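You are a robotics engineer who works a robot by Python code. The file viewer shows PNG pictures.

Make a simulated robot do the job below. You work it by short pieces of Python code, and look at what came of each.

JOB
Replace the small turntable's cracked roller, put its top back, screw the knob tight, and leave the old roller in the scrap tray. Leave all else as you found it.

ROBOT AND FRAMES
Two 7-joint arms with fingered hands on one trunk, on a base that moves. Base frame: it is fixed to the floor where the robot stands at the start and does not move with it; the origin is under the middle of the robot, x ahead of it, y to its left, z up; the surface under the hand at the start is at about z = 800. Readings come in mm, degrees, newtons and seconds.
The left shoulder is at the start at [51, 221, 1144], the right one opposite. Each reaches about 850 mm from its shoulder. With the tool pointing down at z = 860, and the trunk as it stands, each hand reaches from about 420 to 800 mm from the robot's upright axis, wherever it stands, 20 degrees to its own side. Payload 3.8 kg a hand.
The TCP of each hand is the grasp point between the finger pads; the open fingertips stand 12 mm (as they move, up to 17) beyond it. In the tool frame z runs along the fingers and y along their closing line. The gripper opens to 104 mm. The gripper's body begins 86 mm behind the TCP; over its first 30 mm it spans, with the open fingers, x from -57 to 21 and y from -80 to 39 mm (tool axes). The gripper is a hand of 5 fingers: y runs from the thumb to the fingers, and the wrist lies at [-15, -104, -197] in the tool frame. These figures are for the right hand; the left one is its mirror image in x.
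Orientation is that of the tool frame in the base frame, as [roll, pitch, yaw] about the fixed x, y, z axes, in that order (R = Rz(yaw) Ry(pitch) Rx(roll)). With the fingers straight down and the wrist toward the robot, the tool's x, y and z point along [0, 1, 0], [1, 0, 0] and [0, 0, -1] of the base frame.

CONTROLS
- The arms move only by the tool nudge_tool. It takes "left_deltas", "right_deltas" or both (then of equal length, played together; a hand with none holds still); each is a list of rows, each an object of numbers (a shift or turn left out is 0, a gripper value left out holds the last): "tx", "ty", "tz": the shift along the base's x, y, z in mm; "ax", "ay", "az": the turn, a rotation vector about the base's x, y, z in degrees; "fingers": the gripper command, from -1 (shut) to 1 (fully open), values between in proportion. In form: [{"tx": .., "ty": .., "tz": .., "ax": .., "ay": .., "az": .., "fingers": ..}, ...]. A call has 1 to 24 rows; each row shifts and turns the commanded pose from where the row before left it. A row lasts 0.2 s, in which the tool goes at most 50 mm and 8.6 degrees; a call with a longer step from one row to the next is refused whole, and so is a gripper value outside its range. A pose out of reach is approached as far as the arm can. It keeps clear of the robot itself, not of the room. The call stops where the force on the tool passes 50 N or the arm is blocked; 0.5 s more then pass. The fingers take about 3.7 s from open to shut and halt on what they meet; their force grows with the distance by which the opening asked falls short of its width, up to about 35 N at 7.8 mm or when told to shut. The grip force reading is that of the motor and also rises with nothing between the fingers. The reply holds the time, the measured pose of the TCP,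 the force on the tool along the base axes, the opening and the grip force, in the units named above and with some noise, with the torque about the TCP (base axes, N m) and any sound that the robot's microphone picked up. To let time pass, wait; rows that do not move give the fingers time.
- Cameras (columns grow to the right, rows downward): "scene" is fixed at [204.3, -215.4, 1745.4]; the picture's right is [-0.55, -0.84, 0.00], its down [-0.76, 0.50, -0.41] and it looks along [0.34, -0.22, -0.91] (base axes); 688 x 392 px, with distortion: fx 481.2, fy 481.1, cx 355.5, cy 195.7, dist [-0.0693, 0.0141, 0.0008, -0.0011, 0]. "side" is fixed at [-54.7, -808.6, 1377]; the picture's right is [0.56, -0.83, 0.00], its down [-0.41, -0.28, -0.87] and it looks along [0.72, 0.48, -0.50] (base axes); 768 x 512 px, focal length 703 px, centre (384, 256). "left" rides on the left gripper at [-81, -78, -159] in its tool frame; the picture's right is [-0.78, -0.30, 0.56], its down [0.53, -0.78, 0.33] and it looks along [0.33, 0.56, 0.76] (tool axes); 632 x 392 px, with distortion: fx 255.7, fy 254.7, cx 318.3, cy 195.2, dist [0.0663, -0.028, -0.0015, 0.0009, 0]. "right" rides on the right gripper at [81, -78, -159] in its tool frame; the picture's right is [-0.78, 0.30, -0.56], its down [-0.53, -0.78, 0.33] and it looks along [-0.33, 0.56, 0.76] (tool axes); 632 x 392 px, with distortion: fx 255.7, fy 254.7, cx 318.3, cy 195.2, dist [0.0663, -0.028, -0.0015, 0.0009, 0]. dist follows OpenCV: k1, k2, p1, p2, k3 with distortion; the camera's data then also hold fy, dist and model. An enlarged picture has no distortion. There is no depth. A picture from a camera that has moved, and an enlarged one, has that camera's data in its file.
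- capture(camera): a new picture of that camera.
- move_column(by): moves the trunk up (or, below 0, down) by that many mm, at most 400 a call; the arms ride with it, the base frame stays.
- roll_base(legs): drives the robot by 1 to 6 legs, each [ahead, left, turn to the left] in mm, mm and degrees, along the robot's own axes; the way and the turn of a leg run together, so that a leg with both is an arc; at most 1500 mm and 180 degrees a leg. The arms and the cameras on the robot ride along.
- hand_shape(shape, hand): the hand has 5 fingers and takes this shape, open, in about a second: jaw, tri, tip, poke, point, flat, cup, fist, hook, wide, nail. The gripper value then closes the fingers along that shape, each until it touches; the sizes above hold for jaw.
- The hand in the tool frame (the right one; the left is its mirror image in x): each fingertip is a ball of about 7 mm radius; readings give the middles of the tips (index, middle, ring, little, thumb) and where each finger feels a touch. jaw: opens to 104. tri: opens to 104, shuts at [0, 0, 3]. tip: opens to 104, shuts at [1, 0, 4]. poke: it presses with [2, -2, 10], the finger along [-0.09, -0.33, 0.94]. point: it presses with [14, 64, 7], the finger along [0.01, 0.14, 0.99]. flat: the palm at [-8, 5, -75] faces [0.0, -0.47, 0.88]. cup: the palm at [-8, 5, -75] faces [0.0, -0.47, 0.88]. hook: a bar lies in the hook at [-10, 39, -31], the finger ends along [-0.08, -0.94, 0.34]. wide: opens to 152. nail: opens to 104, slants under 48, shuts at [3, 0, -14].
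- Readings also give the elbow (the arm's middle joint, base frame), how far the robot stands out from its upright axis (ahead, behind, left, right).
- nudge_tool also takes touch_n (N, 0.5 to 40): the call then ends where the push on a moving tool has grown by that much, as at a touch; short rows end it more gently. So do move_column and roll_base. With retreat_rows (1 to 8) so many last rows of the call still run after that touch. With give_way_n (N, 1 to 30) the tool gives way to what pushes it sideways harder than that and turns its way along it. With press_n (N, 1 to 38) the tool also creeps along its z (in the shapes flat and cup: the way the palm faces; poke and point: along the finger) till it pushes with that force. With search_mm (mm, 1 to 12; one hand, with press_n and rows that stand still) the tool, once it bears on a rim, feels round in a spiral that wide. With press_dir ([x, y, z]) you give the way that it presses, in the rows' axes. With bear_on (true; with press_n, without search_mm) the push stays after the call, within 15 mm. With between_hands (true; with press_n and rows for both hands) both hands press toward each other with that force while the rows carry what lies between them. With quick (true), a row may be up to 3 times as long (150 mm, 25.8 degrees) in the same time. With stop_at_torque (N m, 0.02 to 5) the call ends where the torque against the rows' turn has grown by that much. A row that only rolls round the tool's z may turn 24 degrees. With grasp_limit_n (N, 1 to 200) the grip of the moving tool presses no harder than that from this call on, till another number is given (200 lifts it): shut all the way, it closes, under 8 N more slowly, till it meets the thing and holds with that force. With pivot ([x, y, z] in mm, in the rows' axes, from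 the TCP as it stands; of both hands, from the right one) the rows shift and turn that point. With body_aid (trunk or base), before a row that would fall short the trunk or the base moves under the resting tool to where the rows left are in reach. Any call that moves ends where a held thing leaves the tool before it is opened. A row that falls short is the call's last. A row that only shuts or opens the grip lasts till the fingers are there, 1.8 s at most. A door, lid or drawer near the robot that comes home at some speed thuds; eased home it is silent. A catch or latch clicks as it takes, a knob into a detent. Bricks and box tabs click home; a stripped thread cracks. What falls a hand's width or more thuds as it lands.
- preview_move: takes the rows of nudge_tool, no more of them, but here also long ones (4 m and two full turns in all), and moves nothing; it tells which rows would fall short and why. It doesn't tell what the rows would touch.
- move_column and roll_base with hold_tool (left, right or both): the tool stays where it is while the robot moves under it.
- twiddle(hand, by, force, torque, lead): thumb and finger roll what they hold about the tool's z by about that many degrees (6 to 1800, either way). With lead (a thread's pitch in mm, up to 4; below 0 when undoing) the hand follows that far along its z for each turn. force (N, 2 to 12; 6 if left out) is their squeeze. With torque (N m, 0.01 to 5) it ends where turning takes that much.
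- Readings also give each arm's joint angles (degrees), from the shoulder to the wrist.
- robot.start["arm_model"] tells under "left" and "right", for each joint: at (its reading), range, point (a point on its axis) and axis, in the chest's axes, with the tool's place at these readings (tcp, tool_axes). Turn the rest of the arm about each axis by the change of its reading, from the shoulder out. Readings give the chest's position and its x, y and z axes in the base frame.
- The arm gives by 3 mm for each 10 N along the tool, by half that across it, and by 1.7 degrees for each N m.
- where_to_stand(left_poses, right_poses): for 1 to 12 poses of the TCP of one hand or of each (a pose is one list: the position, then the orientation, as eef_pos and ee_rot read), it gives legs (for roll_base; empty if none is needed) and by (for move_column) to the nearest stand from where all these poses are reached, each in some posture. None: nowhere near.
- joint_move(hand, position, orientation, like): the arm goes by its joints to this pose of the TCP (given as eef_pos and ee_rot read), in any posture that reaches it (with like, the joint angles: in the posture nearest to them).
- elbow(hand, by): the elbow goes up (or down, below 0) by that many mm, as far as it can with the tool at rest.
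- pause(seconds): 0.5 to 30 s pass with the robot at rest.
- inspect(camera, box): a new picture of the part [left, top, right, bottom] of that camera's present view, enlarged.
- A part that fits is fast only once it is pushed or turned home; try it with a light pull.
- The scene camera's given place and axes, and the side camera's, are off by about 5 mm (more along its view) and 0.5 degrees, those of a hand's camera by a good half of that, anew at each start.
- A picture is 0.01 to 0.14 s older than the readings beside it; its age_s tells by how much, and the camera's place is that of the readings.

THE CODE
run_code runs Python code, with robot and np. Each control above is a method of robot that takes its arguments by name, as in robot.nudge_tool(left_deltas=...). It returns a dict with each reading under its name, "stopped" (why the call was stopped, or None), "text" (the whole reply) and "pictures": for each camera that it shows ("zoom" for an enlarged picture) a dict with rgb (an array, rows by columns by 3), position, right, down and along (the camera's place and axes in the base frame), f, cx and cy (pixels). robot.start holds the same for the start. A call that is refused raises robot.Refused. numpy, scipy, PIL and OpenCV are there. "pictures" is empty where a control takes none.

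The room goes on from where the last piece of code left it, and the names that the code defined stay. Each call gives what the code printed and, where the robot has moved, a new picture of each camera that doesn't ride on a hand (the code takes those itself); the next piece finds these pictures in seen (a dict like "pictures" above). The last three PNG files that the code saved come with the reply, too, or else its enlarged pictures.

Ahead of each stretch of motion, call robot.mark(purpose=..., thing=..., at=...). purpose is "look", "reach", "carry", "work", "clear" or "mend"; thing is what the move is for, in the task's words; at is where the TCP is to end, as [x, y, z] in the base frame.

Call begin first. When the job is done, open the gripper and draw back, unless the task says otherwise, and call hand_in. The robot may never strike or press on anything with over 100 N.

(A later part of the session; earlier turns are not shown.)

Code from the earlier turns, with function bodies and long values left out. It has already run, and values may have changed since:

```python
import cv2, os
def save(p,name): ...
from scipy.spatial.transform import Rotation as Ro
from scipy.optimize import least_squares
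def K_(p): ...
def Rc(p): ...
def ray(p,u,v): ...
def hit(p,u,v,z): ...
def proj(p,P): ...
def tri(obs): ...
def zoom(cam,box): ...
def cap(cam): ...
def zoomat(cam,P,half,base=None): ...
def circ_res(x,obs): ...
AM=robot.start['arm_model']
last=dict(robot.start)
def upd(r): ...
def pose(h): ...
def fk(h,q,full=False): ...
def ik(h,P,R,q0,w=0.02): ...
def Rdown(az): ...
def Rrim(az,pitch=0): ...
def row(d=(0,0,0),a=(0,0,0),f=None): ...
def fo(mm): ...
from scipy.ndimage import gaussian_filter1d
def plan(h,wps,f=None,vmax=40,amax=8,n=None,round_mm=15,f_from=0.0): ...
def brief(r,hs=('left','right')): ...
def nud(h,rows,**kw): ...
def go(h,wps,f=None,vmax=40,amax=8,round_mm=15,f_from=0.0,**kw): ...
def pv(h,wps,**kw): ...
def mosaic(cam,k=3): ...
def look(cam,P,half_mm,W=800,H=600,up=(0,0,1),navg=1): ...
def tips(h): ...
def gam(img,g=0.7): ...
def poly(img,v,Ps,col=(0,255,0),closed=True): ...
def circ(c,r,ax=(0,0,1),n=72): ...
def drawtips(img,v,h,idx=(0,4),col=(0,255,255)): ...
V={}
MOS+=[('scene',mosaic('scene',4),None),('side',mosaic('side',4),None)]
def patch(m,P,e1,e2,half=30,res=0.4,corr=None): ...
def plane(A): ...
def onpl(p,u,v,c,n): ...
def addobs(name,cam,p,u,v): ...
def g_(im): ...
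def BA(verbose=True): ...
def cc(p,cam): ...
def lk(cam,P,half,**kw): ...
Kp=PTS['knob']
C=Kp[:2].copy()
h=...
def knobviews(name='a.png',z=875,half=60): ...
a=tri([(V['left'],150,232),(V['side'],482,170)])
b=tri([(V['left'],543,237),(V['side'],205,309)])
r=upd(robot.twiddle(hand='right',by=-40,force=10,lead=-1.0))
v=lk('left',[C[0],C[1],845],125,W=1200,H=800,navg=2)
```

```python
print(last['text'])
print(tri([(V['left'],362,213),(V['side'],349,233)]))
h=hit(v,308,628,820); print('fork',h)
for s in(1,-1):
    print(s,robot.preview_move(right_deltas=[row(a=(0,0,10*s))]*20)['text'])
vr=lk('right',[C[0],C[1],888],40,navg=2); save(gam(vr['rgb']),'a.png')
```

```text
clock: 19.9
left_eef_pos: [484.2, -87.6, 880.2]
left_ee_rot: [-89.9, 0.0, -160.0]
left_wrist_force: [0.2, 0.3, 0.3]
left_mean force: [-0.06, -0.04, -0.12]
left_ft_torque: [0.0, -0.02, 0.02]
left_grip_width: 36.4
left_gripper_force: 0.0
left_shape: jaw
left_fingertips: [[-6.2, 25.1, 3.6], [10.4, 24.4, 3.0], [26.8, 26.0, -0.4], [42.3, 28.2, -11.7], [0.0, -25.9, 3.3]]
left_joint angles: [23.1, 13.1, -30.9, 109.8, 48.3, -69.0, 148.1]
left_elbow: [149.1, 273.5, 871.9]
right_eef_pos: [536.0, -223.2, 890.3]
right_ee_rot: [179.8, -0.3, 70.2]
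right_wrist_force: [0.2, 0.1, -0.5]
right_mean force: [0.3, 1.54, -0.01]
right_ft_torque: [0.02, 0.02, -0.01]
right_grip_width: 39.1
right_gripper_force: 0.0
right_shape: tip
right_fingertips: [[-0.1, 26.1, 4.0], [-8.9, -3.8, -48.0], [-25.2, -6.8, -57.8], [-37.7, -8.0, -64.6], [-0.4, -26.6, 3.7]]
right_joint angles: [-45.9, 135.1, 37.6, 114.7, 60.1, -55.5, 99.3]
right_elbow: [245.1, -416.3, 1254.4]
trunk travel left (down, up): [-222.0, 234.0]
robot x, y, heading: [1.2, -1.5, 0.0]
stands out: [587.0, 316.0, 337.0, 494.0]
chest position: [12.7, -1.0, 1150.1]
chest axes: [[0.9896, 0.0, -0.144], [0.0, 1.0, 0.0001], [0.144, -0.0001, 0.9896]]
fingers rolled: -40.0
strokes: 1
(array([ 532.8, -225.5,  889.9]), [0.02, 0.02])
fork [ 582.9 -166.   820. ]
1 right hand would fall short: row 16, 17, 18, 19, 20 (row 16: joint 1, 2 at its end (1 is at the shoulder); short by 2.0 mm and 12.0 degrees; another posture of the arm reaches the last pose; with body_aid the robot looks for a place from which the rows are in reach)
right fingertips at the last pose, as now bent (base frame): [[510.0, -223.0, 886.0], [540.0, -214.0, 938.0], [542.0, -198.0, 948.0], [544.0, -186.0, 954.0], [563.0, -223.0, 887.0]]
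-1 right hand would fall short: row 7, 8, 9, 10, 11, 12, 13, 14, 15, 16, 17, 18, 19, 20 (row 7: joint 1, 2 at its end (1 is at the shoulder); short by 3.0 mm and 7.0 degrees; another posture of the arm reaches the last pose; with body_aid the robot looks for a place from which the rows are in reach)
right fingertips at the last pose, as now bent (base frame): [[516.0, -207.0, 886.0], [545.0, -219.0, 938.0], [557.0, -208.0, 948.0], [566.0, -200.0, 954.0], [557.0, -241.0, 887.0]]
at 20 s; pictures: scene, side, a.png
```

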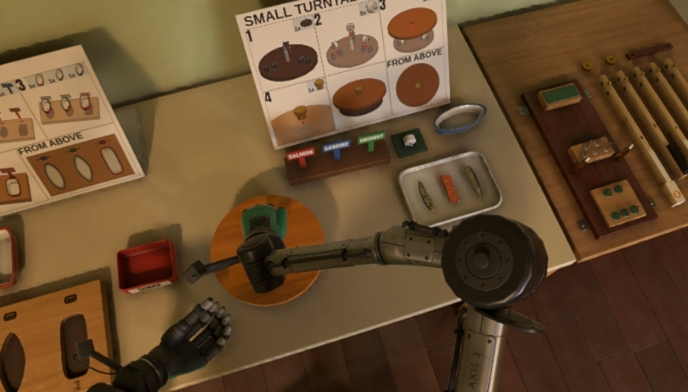

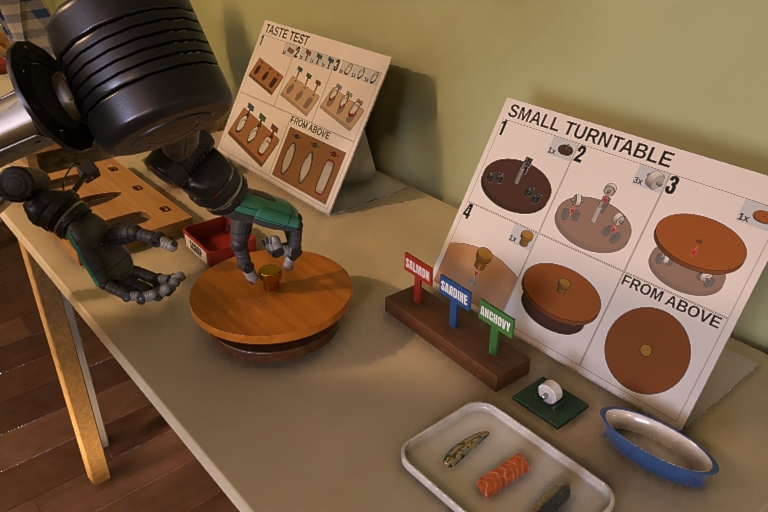

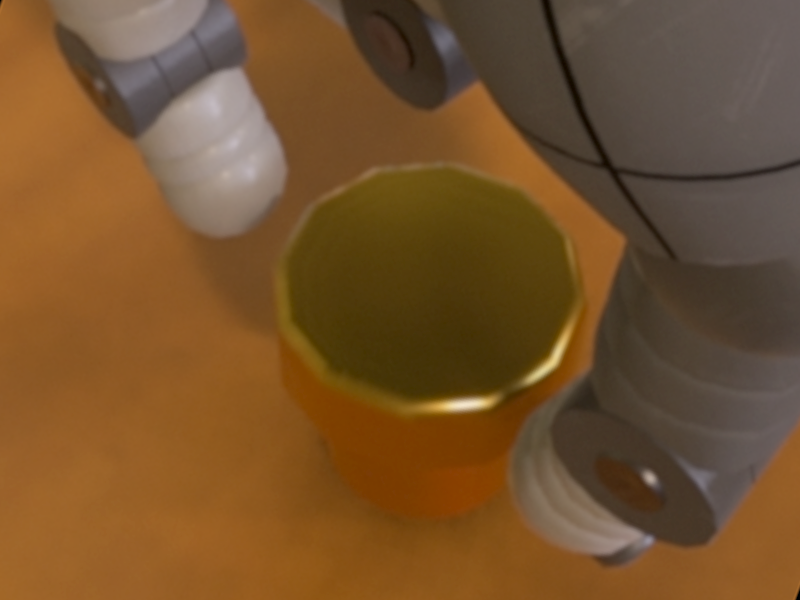

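```python
cs=np.array([hit(vr,*uv,889.5)[:2] for uv in[(405,410),(490,402),(556,360),(581,297),(330,378),(285,320),(375,171),(452,166)]])
g=least_squares(lambda x:np.linalg.norm(cs-x[:2],axis=1)-x[2],[533,-225,15]); print(g.x)
ph=np.degrees(np.angle(np.exp(12j*np.arctan2(cs[:,1]-g.x[1],cs[:,0]-g.x[0])).mean()))/12; print('corner phase',ph)
C=np.array([532.8,-225.5])
flat=ph+15; az0=flat+30*np.round((-20-flat)/30); print(az0)
robot.mark(purpose='work',thing='knob',at=[C[0],C[1],888])
rows=plan('right',[([C[0],C[1],888],Rdown(az0))],n=2)+[row(),row(f=-1)]
r=nud('right',rows,grasp_limit_n=10)
knobviews()
```

```text
[ 532.5 -226.1   15.2]
corner phase -14.039672465196952
-29.03967246519695
t 22.2 stopped: None
right [534.1, -225.8, 887.5] [-180.0, 0.1, 61.1] F [-1.0, 0.3, 0.2] T [0.01, -0.02, -0.06] w 27.1 gf 9.7 
  tips [[0.8, 19.0, 3.8], [-9.2, -3.8, -53.2], [-24.2, -7.0, -59.9], [-35.8, -7.9, -67.1], [0.4, -21.6, 2.9]] 
  q [-47.1, 137.8, 38.7, 113.7, 62.4, -61.4, 107.1] elb [253.3, -406.3, 1254.6]
  > left_mean force: [0.0, 0.18, 0.04]
  > right_mean force: [-0.34, -0.09, 0.24]
  > right_touch: [[1.2, 14.3, 3.7], -, -, -, [1.1, -17.1, 2.4]]
  > right joints allow a turn about the tool's z of: [50.0, -50.0]
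at 22 s; pictures: scene, side, a.png
```

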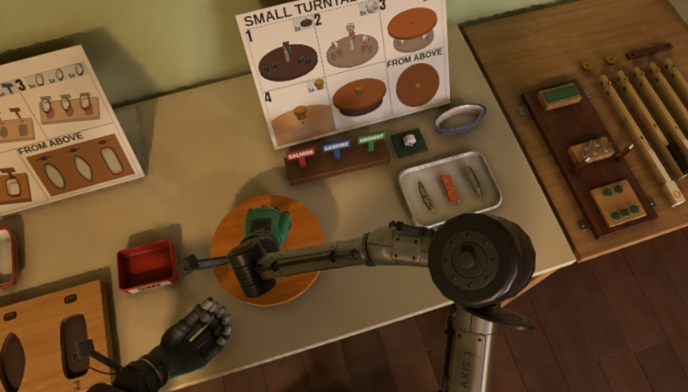

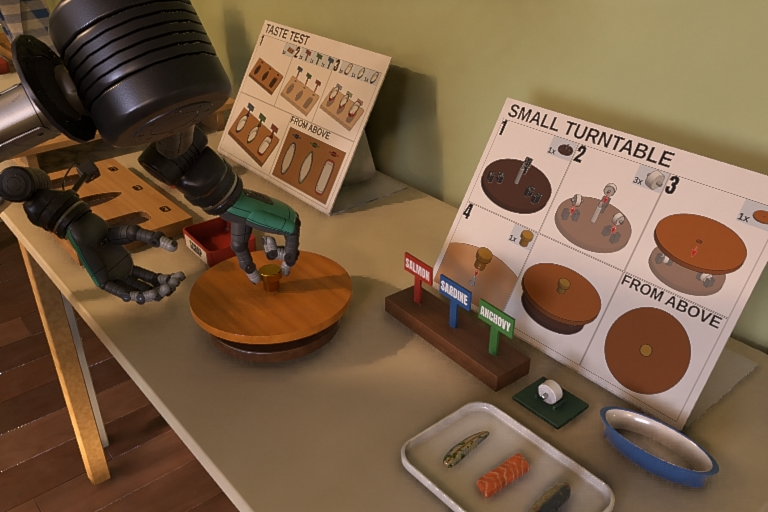

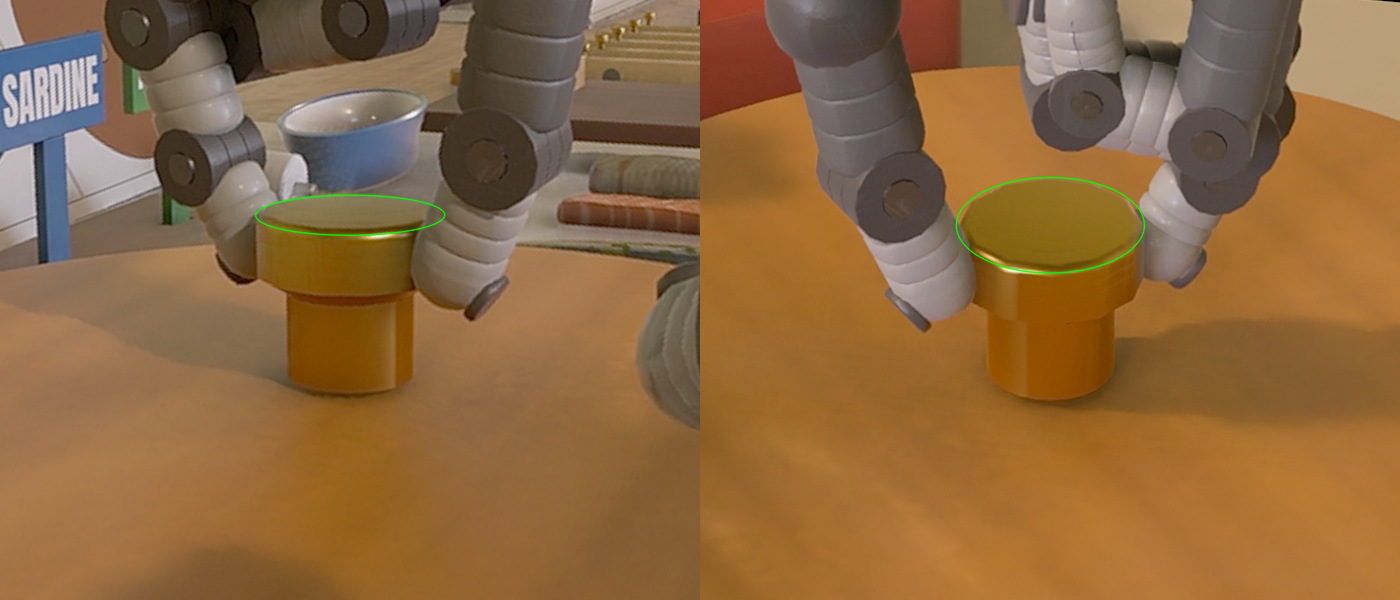

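```python
def basecheck(name='b.png'):
    v=lk('left',[C[0],C[1],845],125,W=1200,H=800,navg=2); im=gam(v['rgb'],0.55); V['lb']=v
    poly(im,v,circ([C[0],C[1],860.7],110)); save(im,name)
p,_=pose('right')
st=[4,8,12,14,14,14,14,14,14,8,4]
r=nud('right',[row((0,0,a/360*1.5),(0,0,a)) for a in st],pivot=[C[0]-p[0],C[1]-p[1],0],stop_at_torque=0.15)
knobviews(); basecheck()
```

```text
t 25.4 stopped: None
right [529.0, -225.7, 888.7] [-179.9, 0.3, -179.2] F [-7.2, -2.5, 0.3] T [0.0, -0.02, -0.06] w 11.4 gf 10.3 
  tips [[2.0, 2.3, 0.5], [-9.2, -2.2, -59.3], [-26.5, -3.7, -66.3], [-37.0, -5.0, -70.5], [5.7, -8.3, 0.3]] 
  q [-65.5, 128.4, 56.2, 81.5, 142.5, -60.6, -82.7] elb [243.4, -435.9, 1187.5]
  > right_touch: [-, -, -, -, [0.2, -5.6, 0.9]]
  > right joints allow a turn about the tool's z of: [60.0, -40.0]
at 25 s; pictures: scene, side, a.png, b.png
```

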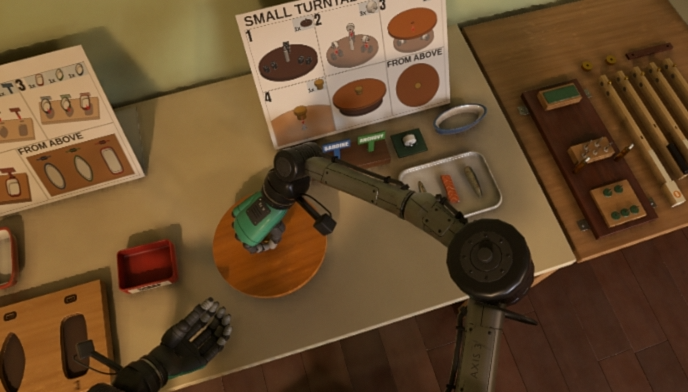

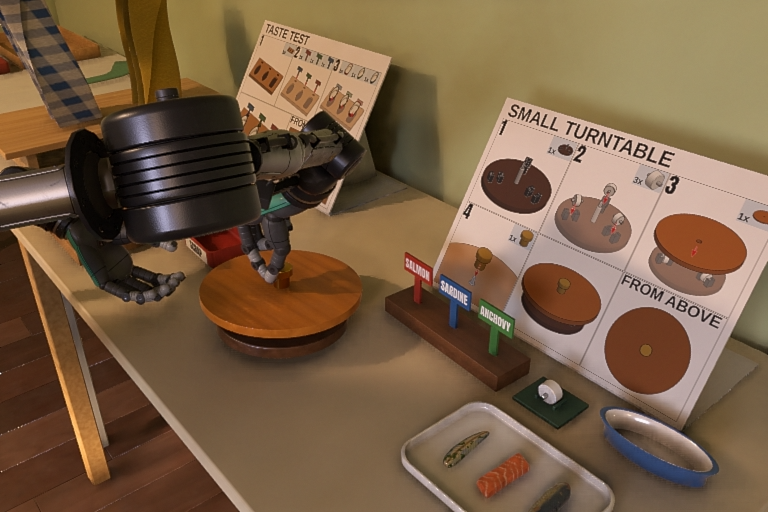

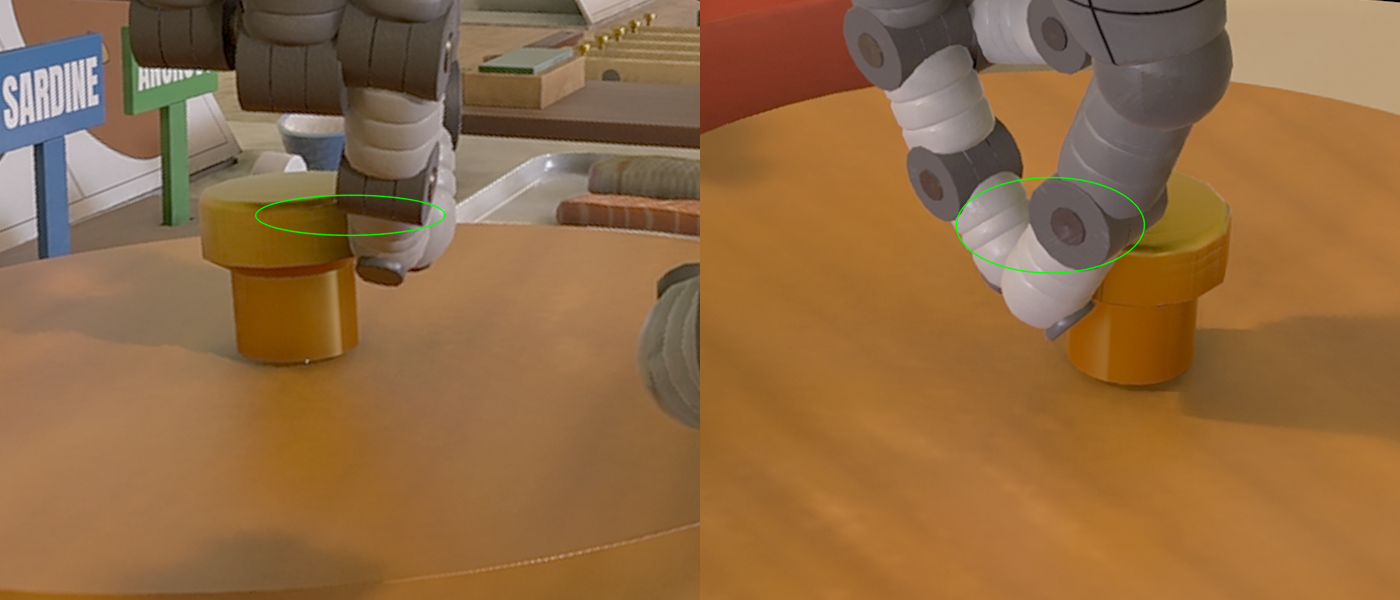

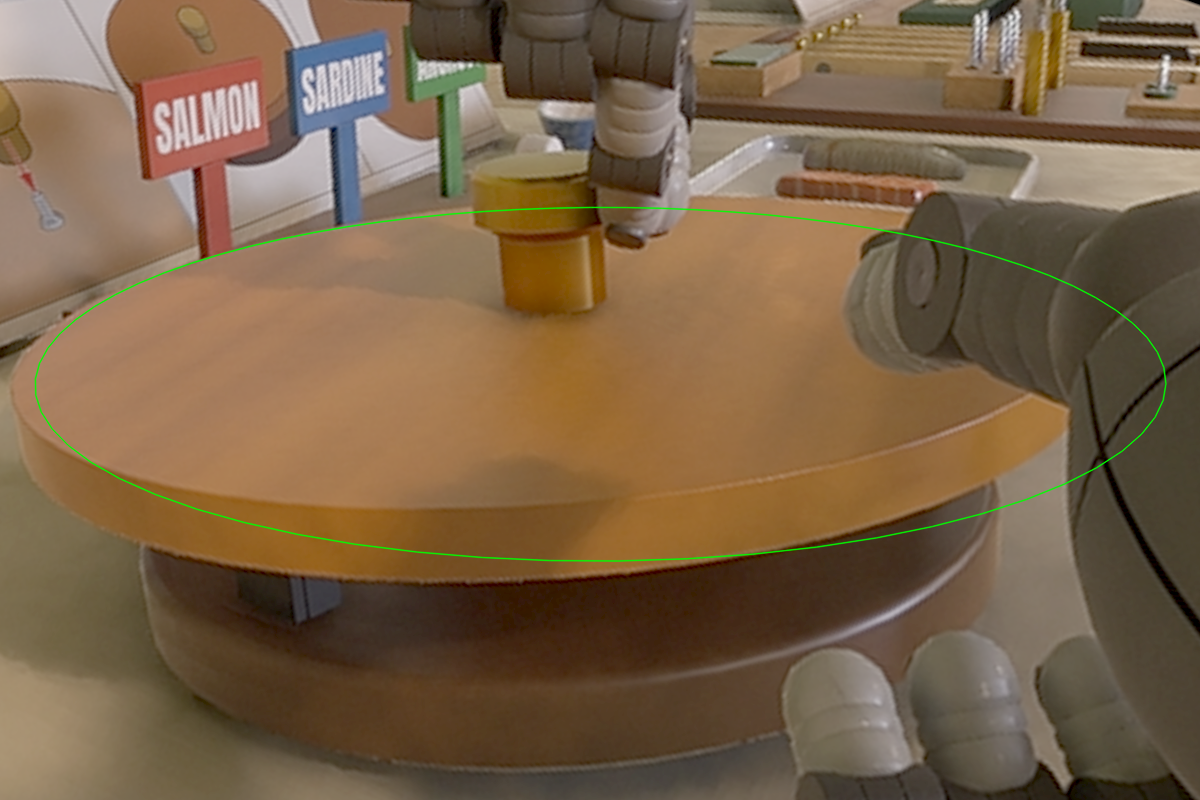

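```python
robot.mark(purpose='mend',thing='knob',at=[522,-228,889])
r=nud('right',[row((-1.4,-0.45,0))]*5+[row(f=fo(50))])
knobviews(); basecheck()
```

```text
t 27.5 stopped: None
right [523.6, -227.8, 887.5] [-179.9, 0.2, -179.2] F [-0.1, 0.0, 0.7] T [-0.01, 0.0, -0.01] w 51.0 gf 0.1 
  tips [[0.0, 32.9, 3.9], [-8.2, -2.9, -46.9], [-24.6, -7.1, -56.0], [-37.3, -7.5, -61.9], [0.3, -34.3, 2.2]] 
  q [-61.7, 128.8, 50.9, 83.0, 145.9, -59.1, -84.4] elb [247.2, -433.2, 1194.0]
  > right joints allow a turn about the tool's z of: [60.0, -40.0]
at 28 s; pictures: scene, side, a.png, b.png
```

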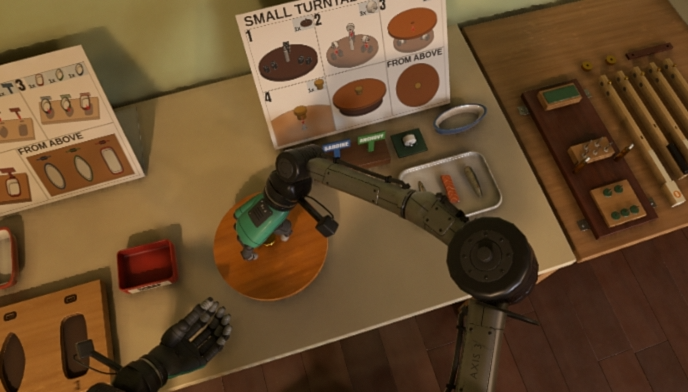

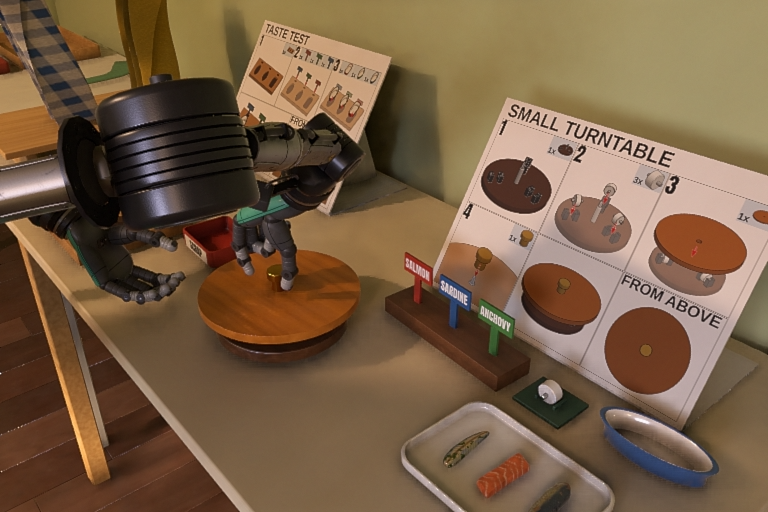

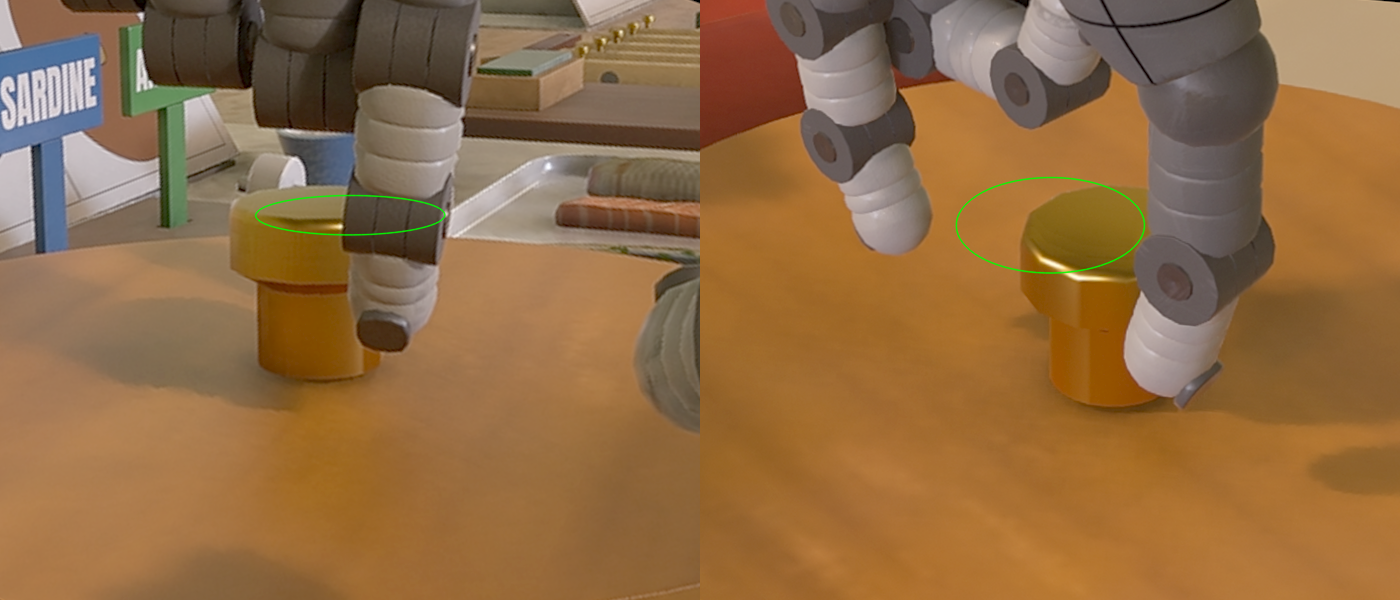

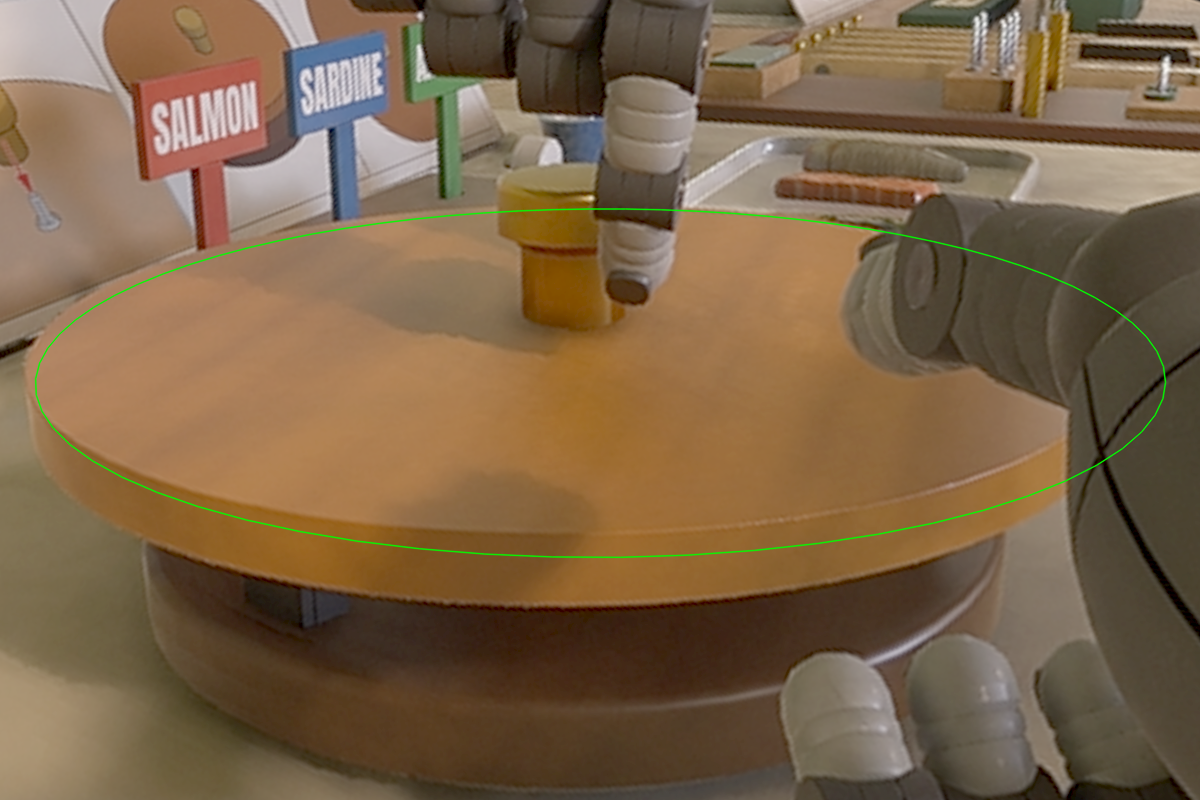

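```python
def jac(h,q):
    p0,T0=fk(h,q); J=[]
    for i in range(7):
        d=np.array(q,float); d[i]+=0.01; p,T=fk(h,d); J.append(np.r_[p-p0,np.degrees(Ro.from_matrix(T@np.linalg.inv(T0)).as_rotvec())]/0.01)
    return np.array(J).T
def family(h,P,R,q0,step=12):
    q,_=ik(h,P,R,q0); rg=np.array(AM[h]['range']); out=[]
    for sg in(1,-1):
        qq=q.copy(); n0=sg*np.linalg.svd(jac(h,qq))[2][-1]; o=[]
        for k in range(60):
            n=np.linalg.svd(jac(h,qq))[2][-1]; n=n if n@n0>0 else -n; n0=n; qq=qq+step*n
            if (qq<rg[:,0]).any() or (qq>rg[:,1]).any(): break
            qq,e=ik(h,P,R,qq); o.append(qq)
        out=(out+[q]+o) if sg==1 else (o[::-1]+out)
    return out
q=np.array(last['right_joint angles']); P=np.array([535,-237,888.])
for az in(90,60,30,0,-30):
    for a in np.linspace(az+30 if az<90 else az,az,6): q,_=ik('right',P,Rdown(a),q)
    print('az',az)
    for qq in family('right',P,Rdown(az),q)[::3]:
        rate=np.linalg.pinv(jac('right',qq))@np.array([0,0,0,0,0,1.]); print('  ',np.round(qq),np.round(fk('right',qq,True)[2][3]),rate)
vr=lk('right',[535,-237,888],40,navg=2); save(gam(vr['rgb']),'a.png')
```

```text
az 90
   [-55. 135.  37.  79. 160. -58. -93.] [ 259. -412. 1222.] [-0.4  0.2  0.3 -0.6  0.  -0.8 -0.8]
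az 60
   [-41. 134.  22.  95. 162. -32. -69.] [ 230. -423. 1259.] [-0.5 -0.2  0.5 -0.5 -0.1 -0.9 -0.9]
   [-51. 124.  39.  95. 138. -37. -53.] [ 217. -452. 1216.] [-0.6 -0.   0.7 -0.5  0.4 -0.8 -1.3]
az 30
   [-31. 146.   8. 108. 163.  -6. -37.] [ 229. -379. 1315.] [-0.2 -0.8  0.5 -0.3 -0.6 -0.8 -0.8]
   [-31. 143.  10. 108. 137.  -8. -13.] [ 225. -393. 1306.] [-0.4 -1.2  0.8 -0.3 -0.5 -1.  -1.2]
   [-34. 135.  17. 108. 111. -14.   7.] [ 216. -420. 1282.] [-0.7 -1.5  1.4 -0.3  0.4 -1.3 -2.4]
   [-44. 122.  34. 108.  92. -27.  15.] [ 200. -460. 1226.] [-0.4 -0.3  0.5 -0.3  1.6 -0.1 -2.6]
   [-64. 113.  59. 108.  84. -38.  14.] [ 188. -479. 1172.] [-0.1  0.   0.1 -0.3  1.3  0.2 -2.1]
az 0
   [-65. 116.  61. 115.  56. -54.  65.] [ 201. -471. 1173.] [ 0.1 -0.2 -0.1 -0.1  0.4  0.7 -1.3]
   [-45. 125.  37. 115.  60. -43.  73.] [ 212. -449. 1233.] [ 0.1 -0.2 -0.2 -0.1  0.4  0.7 -1.3]
   [-33. 142.  17. 115.  61. -28.  88.] [ 228. -393. 1303.] [ 0.2 -0.  -0.3 -0.1  0.1  0.9 -1. ]
az -30
   [-63. 126.  59. 114.  55. -73.  99.] [ 240. -440. 1190.] [ 0.1 -0.4 -0.1  0.2 -0.2  0.7 -0.9]
   [-45. 138.  36. 114.  63. -60. 107.] [ 249. -404. 1260.] [ 0.2 -0.3 -0.2  0.2 -0.4  0.6 -0.8]
at 28 s; pictures: a.png
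```

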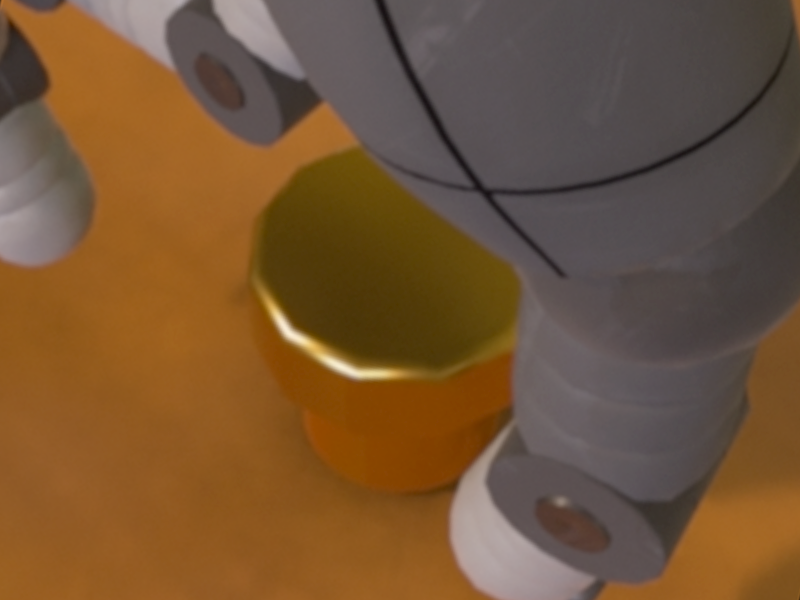

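```python
def simul(h,q0,P,azs,tau=0.2):
    t=np.arange(len(azs))*0.2; tt=np.arange(0,t[-1]+1.0,0.05); A=np.interp(tt,t,azs); q=np.array(q0,float); x=q.copy(); err=[]
    for a in A:
        q,e=ik(h,P,Rdown(a),q); x=x+(q-x)*(1-np.exp(-0.05/tau)); err.append(fk(h,x)[0]-P)
    return np.array(err),q
qa,_=ik('right',P,Rdown(-29),np.array([-47.1, 137.8, 38.7, 113.7, 62.4, -61.4, 107.1]))
e,qe=simul('right',qa,P,-29+np.r_[0,np.cumsum(st)]); print('as run',e[::6],qe)
qb=qa
for a in np.linspace(-29,-70,8): qb,_=ik('right',P,Rdown(a),qb)
print(qb)
for stp in(5,7.5,10):
    e,qe=simul('right',qb,P,np.arange(-70,80.1,stp)); print(stp,np.linalg.norm(e,axis=1)[::4],qe)
cs=np.array([hit(vr,*uv,890)[:2] for uv in[(256,280),(291,335),(360,374),(440,374),(508,338),(258,220),(298,171)]])
g=least_squares(lambda x:np.linalg.norm(cs-x[:2],axis=1)-x[2],[535,-237,15]); print(g.x)
ph=np.degrees(np.angle(np.exp(12j*np.arctan2(cs[:,1]-g.x[1],cs[:,0]-g.x[0])).mean()))/12; print('corner phase',ph)
```

```text
as run [[ 0.   0.  -0. ]
 [ 0.  -0.1 -0. ]
 [ 0.  -0.2 -0.4]
 [-2.2  0.1 -2.2]
 [-5.1  0.5 -3.8]
 [-2.5 -1.2 -3.9]
 [-0.9 -3.8 -3.4]
 [-0.6 -2.6 -2.1]
 [-0.2 -0.8 -0.7]
 [-0.1 -0.2 -0.2]
 [-0.  -0.  -0. ]] [-65.  129.1  54.8  78.7 144.8 -62.3 -85.3]
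[-55.4 147.   47.  100.3  79.1 -84.  133.4]
5 [0.  0.1 0.2 0.3 0.4 0.4 0.4 0.4 0.3 0.3 0.3 0.2 0.2 0.2 0.3 0.5 0.6 0.9
 1.1 1.2 1.2 1.  0.8 0.7 0.7 0.8 0.8 0.8 0.8 0.8 0.8 0.4 0.2 0.1 0. ] [-65.  124.5  56.8  84.8 138.8 -55.1 -72.6]
7.5 [0.  0.2 0.5 0.7 0.8 0.8 0.7 0.6 0.5 0.5 0.8 1.3 2.  2.5 2.3 1.8 1.6 1.7
 1.7 1.7 1.7 1.  0.4 0.2 0.1] [-65.  124.5  56.8  84.8 138.8 -55.1 -72.6]
10 [0.  0.3 0.9 1.2 1.3 1.2 0.9 0.9 1.6 2.9 4.  3.5 2.9 2.8 2.9 3.1 1.7 0.7
 0.3 0.1] [-65.  124.5  56.8  84.8 138.8 -55.1 -72.6]
[ 538.6 -234.3   15.1]
corner phase -7.2634571498028455
at 28 s; pictures: none, as the robot has not moved
```

```python
from scipy.ndimage import map_coordinates
def discpts(v,c,zt=860.7,span=12):
    im=cv2.GaussianBlur(v['rgb'].astype(np.float32),(0,0),1.0); o=(im[...,0]-im[...,2])/(im.sum(2)+15)
    out=[]; rr=np.arange(110-span,110+span,0.25)
    for th in np.radians(np.arange(0,360,3)):
        e=np.array([np.cos(th),np.sin(th)]); facing=(v['position'][:2]-(c+110*e))@e>0; z=zt-12 if facing else zt
        uv=proj(v,np.c_[c+np.outer(rr,e),np.full(len(rr),z)]); H,W=o.shape
        if uv.min()<2 or uv[:,0].max()>W-3 or uv[:,1].max()>H-3: continue
        pr_=map_coordinates(o,[uv[:,1],uv[:,0]],order=1); g=-np.gradient(gaussian_filter1d(pr_,2)); k=g.argmax()
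        if 8<k<len(rr)-9 and pr_[k-8]-pr_[k+8]>0.12 and pr_[:k-5].min()>0.38: out.append(c+rr[k]*e)
    return np.array(out).reshape(-1,2)
def fitdisc(c,cams=('side','scene'),zt=860.7,pr=False):
    vs=[lk(k,[c[0],c[1],855],135,W=800,H=700) for k in cams]; c=np.array(c,float)
    for span in(12,5):
        Ps=[discpts(v,c,zt,span) for v in vs]; Q=np.vstack(Ps)
        g=least_squares(lambda x:np.linalg.norm(Q-x[:2],axis=1)-x[2],[c[0],c[1],110],loss='cauchy',f_scale=0.5); c=g.x[:2]
    if pr: print([len(p) for p in Ps],g.x,np.median(abs(g.fun)))
    return c
print(tri([(V['left'],319,205),(V['side'],414,236)]))
for cams in(('side',),('scene',),('right',),('side','scene')): c=fitdisc([538,-234],cams,pr=True)
```

```text
(array([ 538.9, -235. ,  889.4]), [0.25, 0.25])
[68] [ 538.3 -234.9  109.6] 0.1294353729004456
[80] [ 540.6 -234.1  108.6] 0.45778098073783013
[52] [ 537.9 -234.5  109.1] 0.03208549670733163
[68, 62] [ 538.9 -234.4  109.5] 0.42588874219899964
at 28 s; pictures: 234_zoom.png, 237_zoom.png, 240_zoom.png
```

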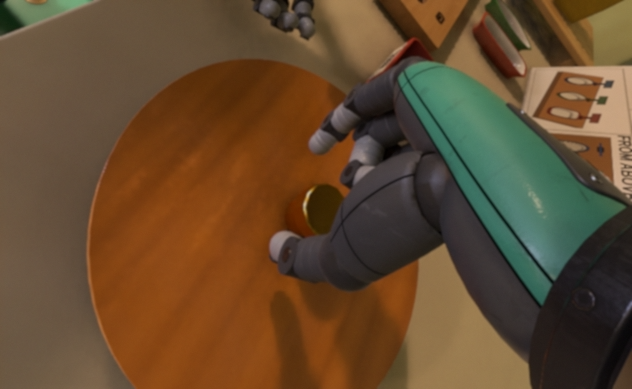

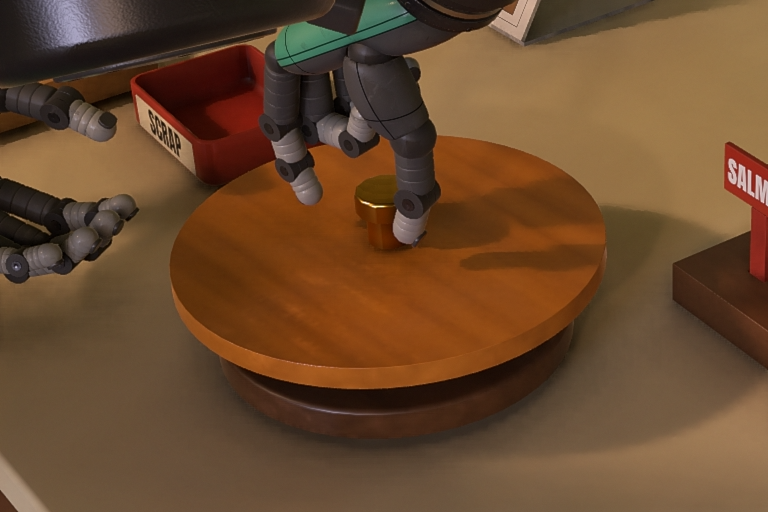

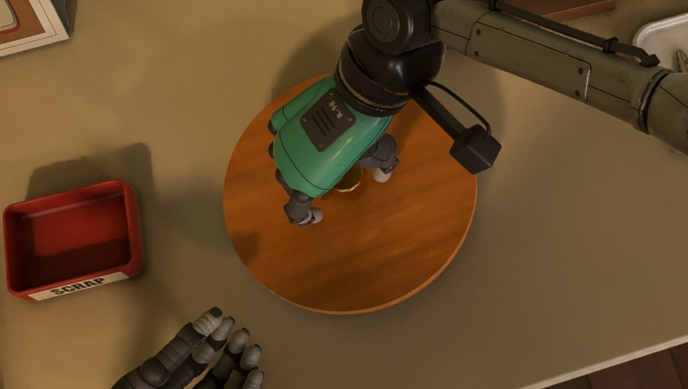

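```python
import re, json
def cmdoff(h):
    t=robot.preview_move(**{h+'_deltas':[row()]})['text']; a=np.array(json.loads(re.search(r'(\[\[.*\]\])',t).group(1))); return (a-tips(h)).mean(0)
print(cmdoff('right'),cmdoff('left'))
C=np.array([538.6,-234.6]); OFF=np.array([0.3,-1.3,0])
def knobtcp(az,z): return np.r_[C,z]-Rdown(az).apply(OFF)
def curaz(h='right'):
    y=pose(h)[1].as_matrix()[:,1]; return np.degrees(np.arctan2(y[1],y[0]))
def ease(total,mx):
    n=int(np.ceil(abs(total)/mx+1.0)); w=np.ones(n); w[0]=w[-1]=0.5; return w/w.sum()*total
T=knobtcp(-52,888.3); robot.mark(purpose='mend',thing='knob',at=T.tolist())
p,_=pose('right'); d=T-p; tot=-52.3-curaz()
rows=[row(d/3,(0,0,-3))]*3+[row(a=(0,0,a)) for a in ease(tot+9,10.5)]
print(robot.preview_move(right_deltas=rows)['text'])
r=nud('right',rows); print(T,cmdoff('right'))
knobviews()
```

```text
[0.7 0.9 1.3] [-1.   0.9  0.3]
every row is in reach
right fingertips at the last pose, as now bent (base frame): [[559.0, -260.0, 886.0], [531.0, -238.0, 937.0], [516.0, -244.0, 946.0], [506.0, -251.0, 952.0], [519.0, -208.0, 887.0]]
t 31.6 stopped: None
right [540.0, -235.5, 890.3] [-179.7, 0.0, 37.7] F [0.0, 0.3, 0.8] T [0.0, 0.01, 0.0] w 50.6 gf 0.0 
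  tips [[0.0, 32.9, 3.9], [-8.2, -2.9, -46.9], [-24.8, -6.7, -54.5], [-37.3, -7.5, -61.9], [0.0, -33.0, 3.4]] 
  q [-52.4, 143.0, 44.5, 106.1, 71.3, -75.2, 121.6] elb [277.5, -378.1, 1249.6]
  > right joints allow a turn about the tool's z of: [30.0, -70.0]
[ 539.2 -235.8  888.3] [-0.7  1.1 -0.1]
at 32 s; pictures: scene, side, a.png
```

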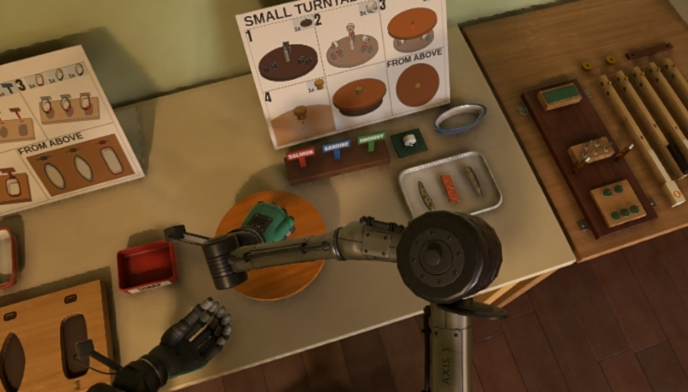

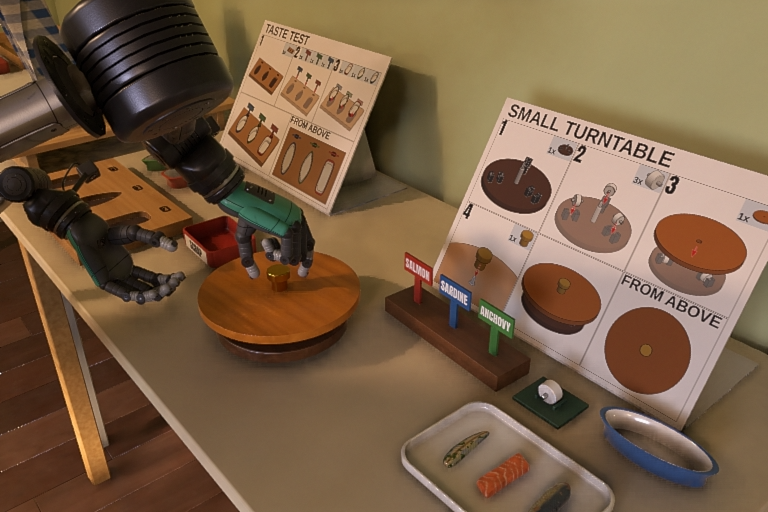

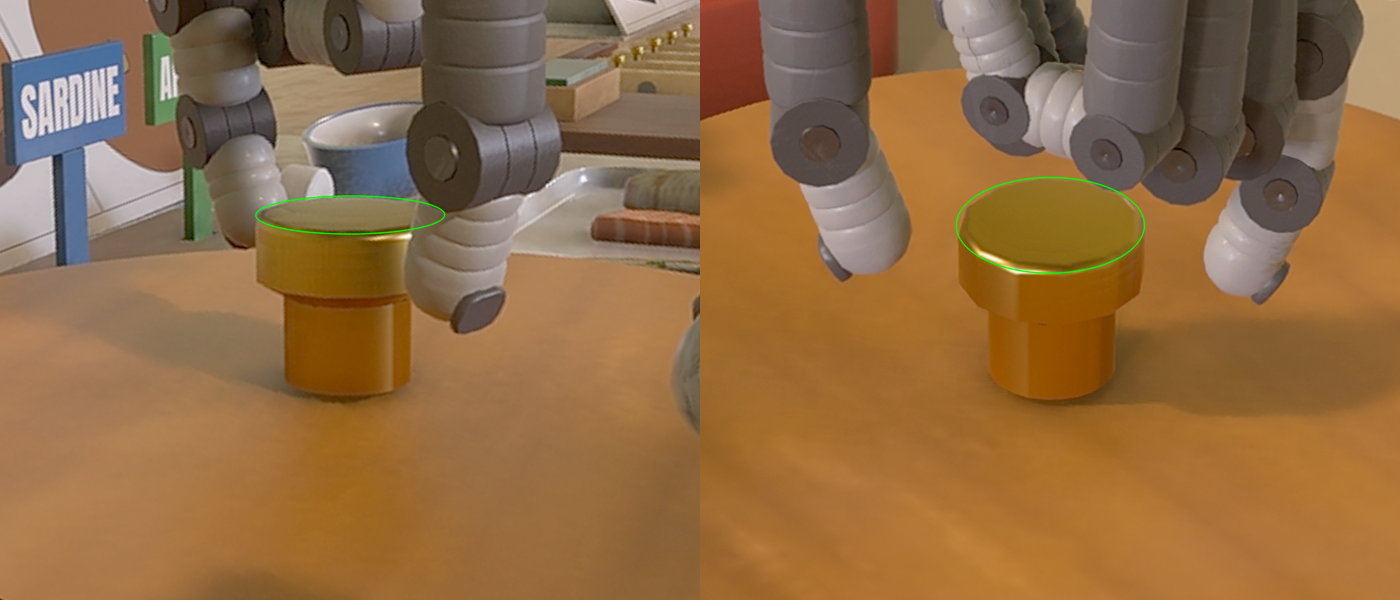

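```python
def cmd(h): return pose(h)[0]+cmdoff(h)
C=np.array([538.9,-234.6])
T=knobtcp(-52.3,888.2); robot.mark(purpose='work',thing='knob',at=T.tolist())
r=nud('right',[row(T-cmd('right')),row(f=-1)],grasp_limit_n=10)
pc=cmd('right')
r=nud('right',[row((0,0,a/360*1.0),(0,0,a)) for a in ease(75,6.5)],pivot=[C[0]-pc[0],C[1]-pc[1],0],stop_at_torque=0.15)
print(fitdisc(C,('side',),pr=True))
knobviews(); basecheck()
vr=lk('right',[C[0],C[1],888],40,navg=2); save(gam(vr['rgb']),'c.png')
```

```text
t 33.6 stopped: None
right [540.6, -235.4, 888.9] [-179.9, 0.4, 37.7] F [0.3, -0.3, -0.5] T [0.0, 0.0, 0.02] w 25.5 gf 10.2 
  tips [[-0.5, 18.0, 3.9], [-8.0, -3.2, -53.0], [-24.7, -7.4, -61.2], [-35.6, -7.9, -66.3], [0.1, -21.9, 2.8]] 
  q [-52.6, 143.4, 44.4, 105.6, 71.5, -75.4, 121.4] elb [277.3, -378.8, 1248.9]
  > right_touch: [[-0.2, 14.3, 3.9], -, -, -, [-0.2, -16.6, 3.1]]
  > right joints allow a turn about the tool's z of: [30.0, -70.0]
t 35.3 stopped: stopped in row 4 (right hand): the torque grew by the amount asked; the commanded pose is now the measured one
right [541.7, -234.4, 888.5] [-179.9, 0.2, 55.5] F [1.1, 1.5, 2.2] T [0.0, -0.01, -0.15] w 24.7 gf 9.8 
  tips [[-0.5, 18.0, 3.9], [-7.9, -2.1, -58.8], [-25.0, -4.0, -65.6], [-37.4, -5.8, -70.2], [2.9, -22.2, 2.8]] 
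  q [-49.6, 137.7, 41.5, 110.9, 63.9, -65.4, 108.7] elb [257.9, -402.6, 1246.4]
  > right_touch: [[0.1, 14.2, 4.0], -, -, -, [2.0, -17.4, 4.0]]
  > right joints allow a turn about the tool's z of: [50.0, -50.0]
  > stopped in row 4 (right hand): the torque grew by the amount asked; the commanded pose is now the measured one
[66] [ 538.4 -235.   109.6] 0.12535616108527137
[ 538.4 -235. ]
at 35 s; pictures: scene, side, a.png, b.png, c.png
```

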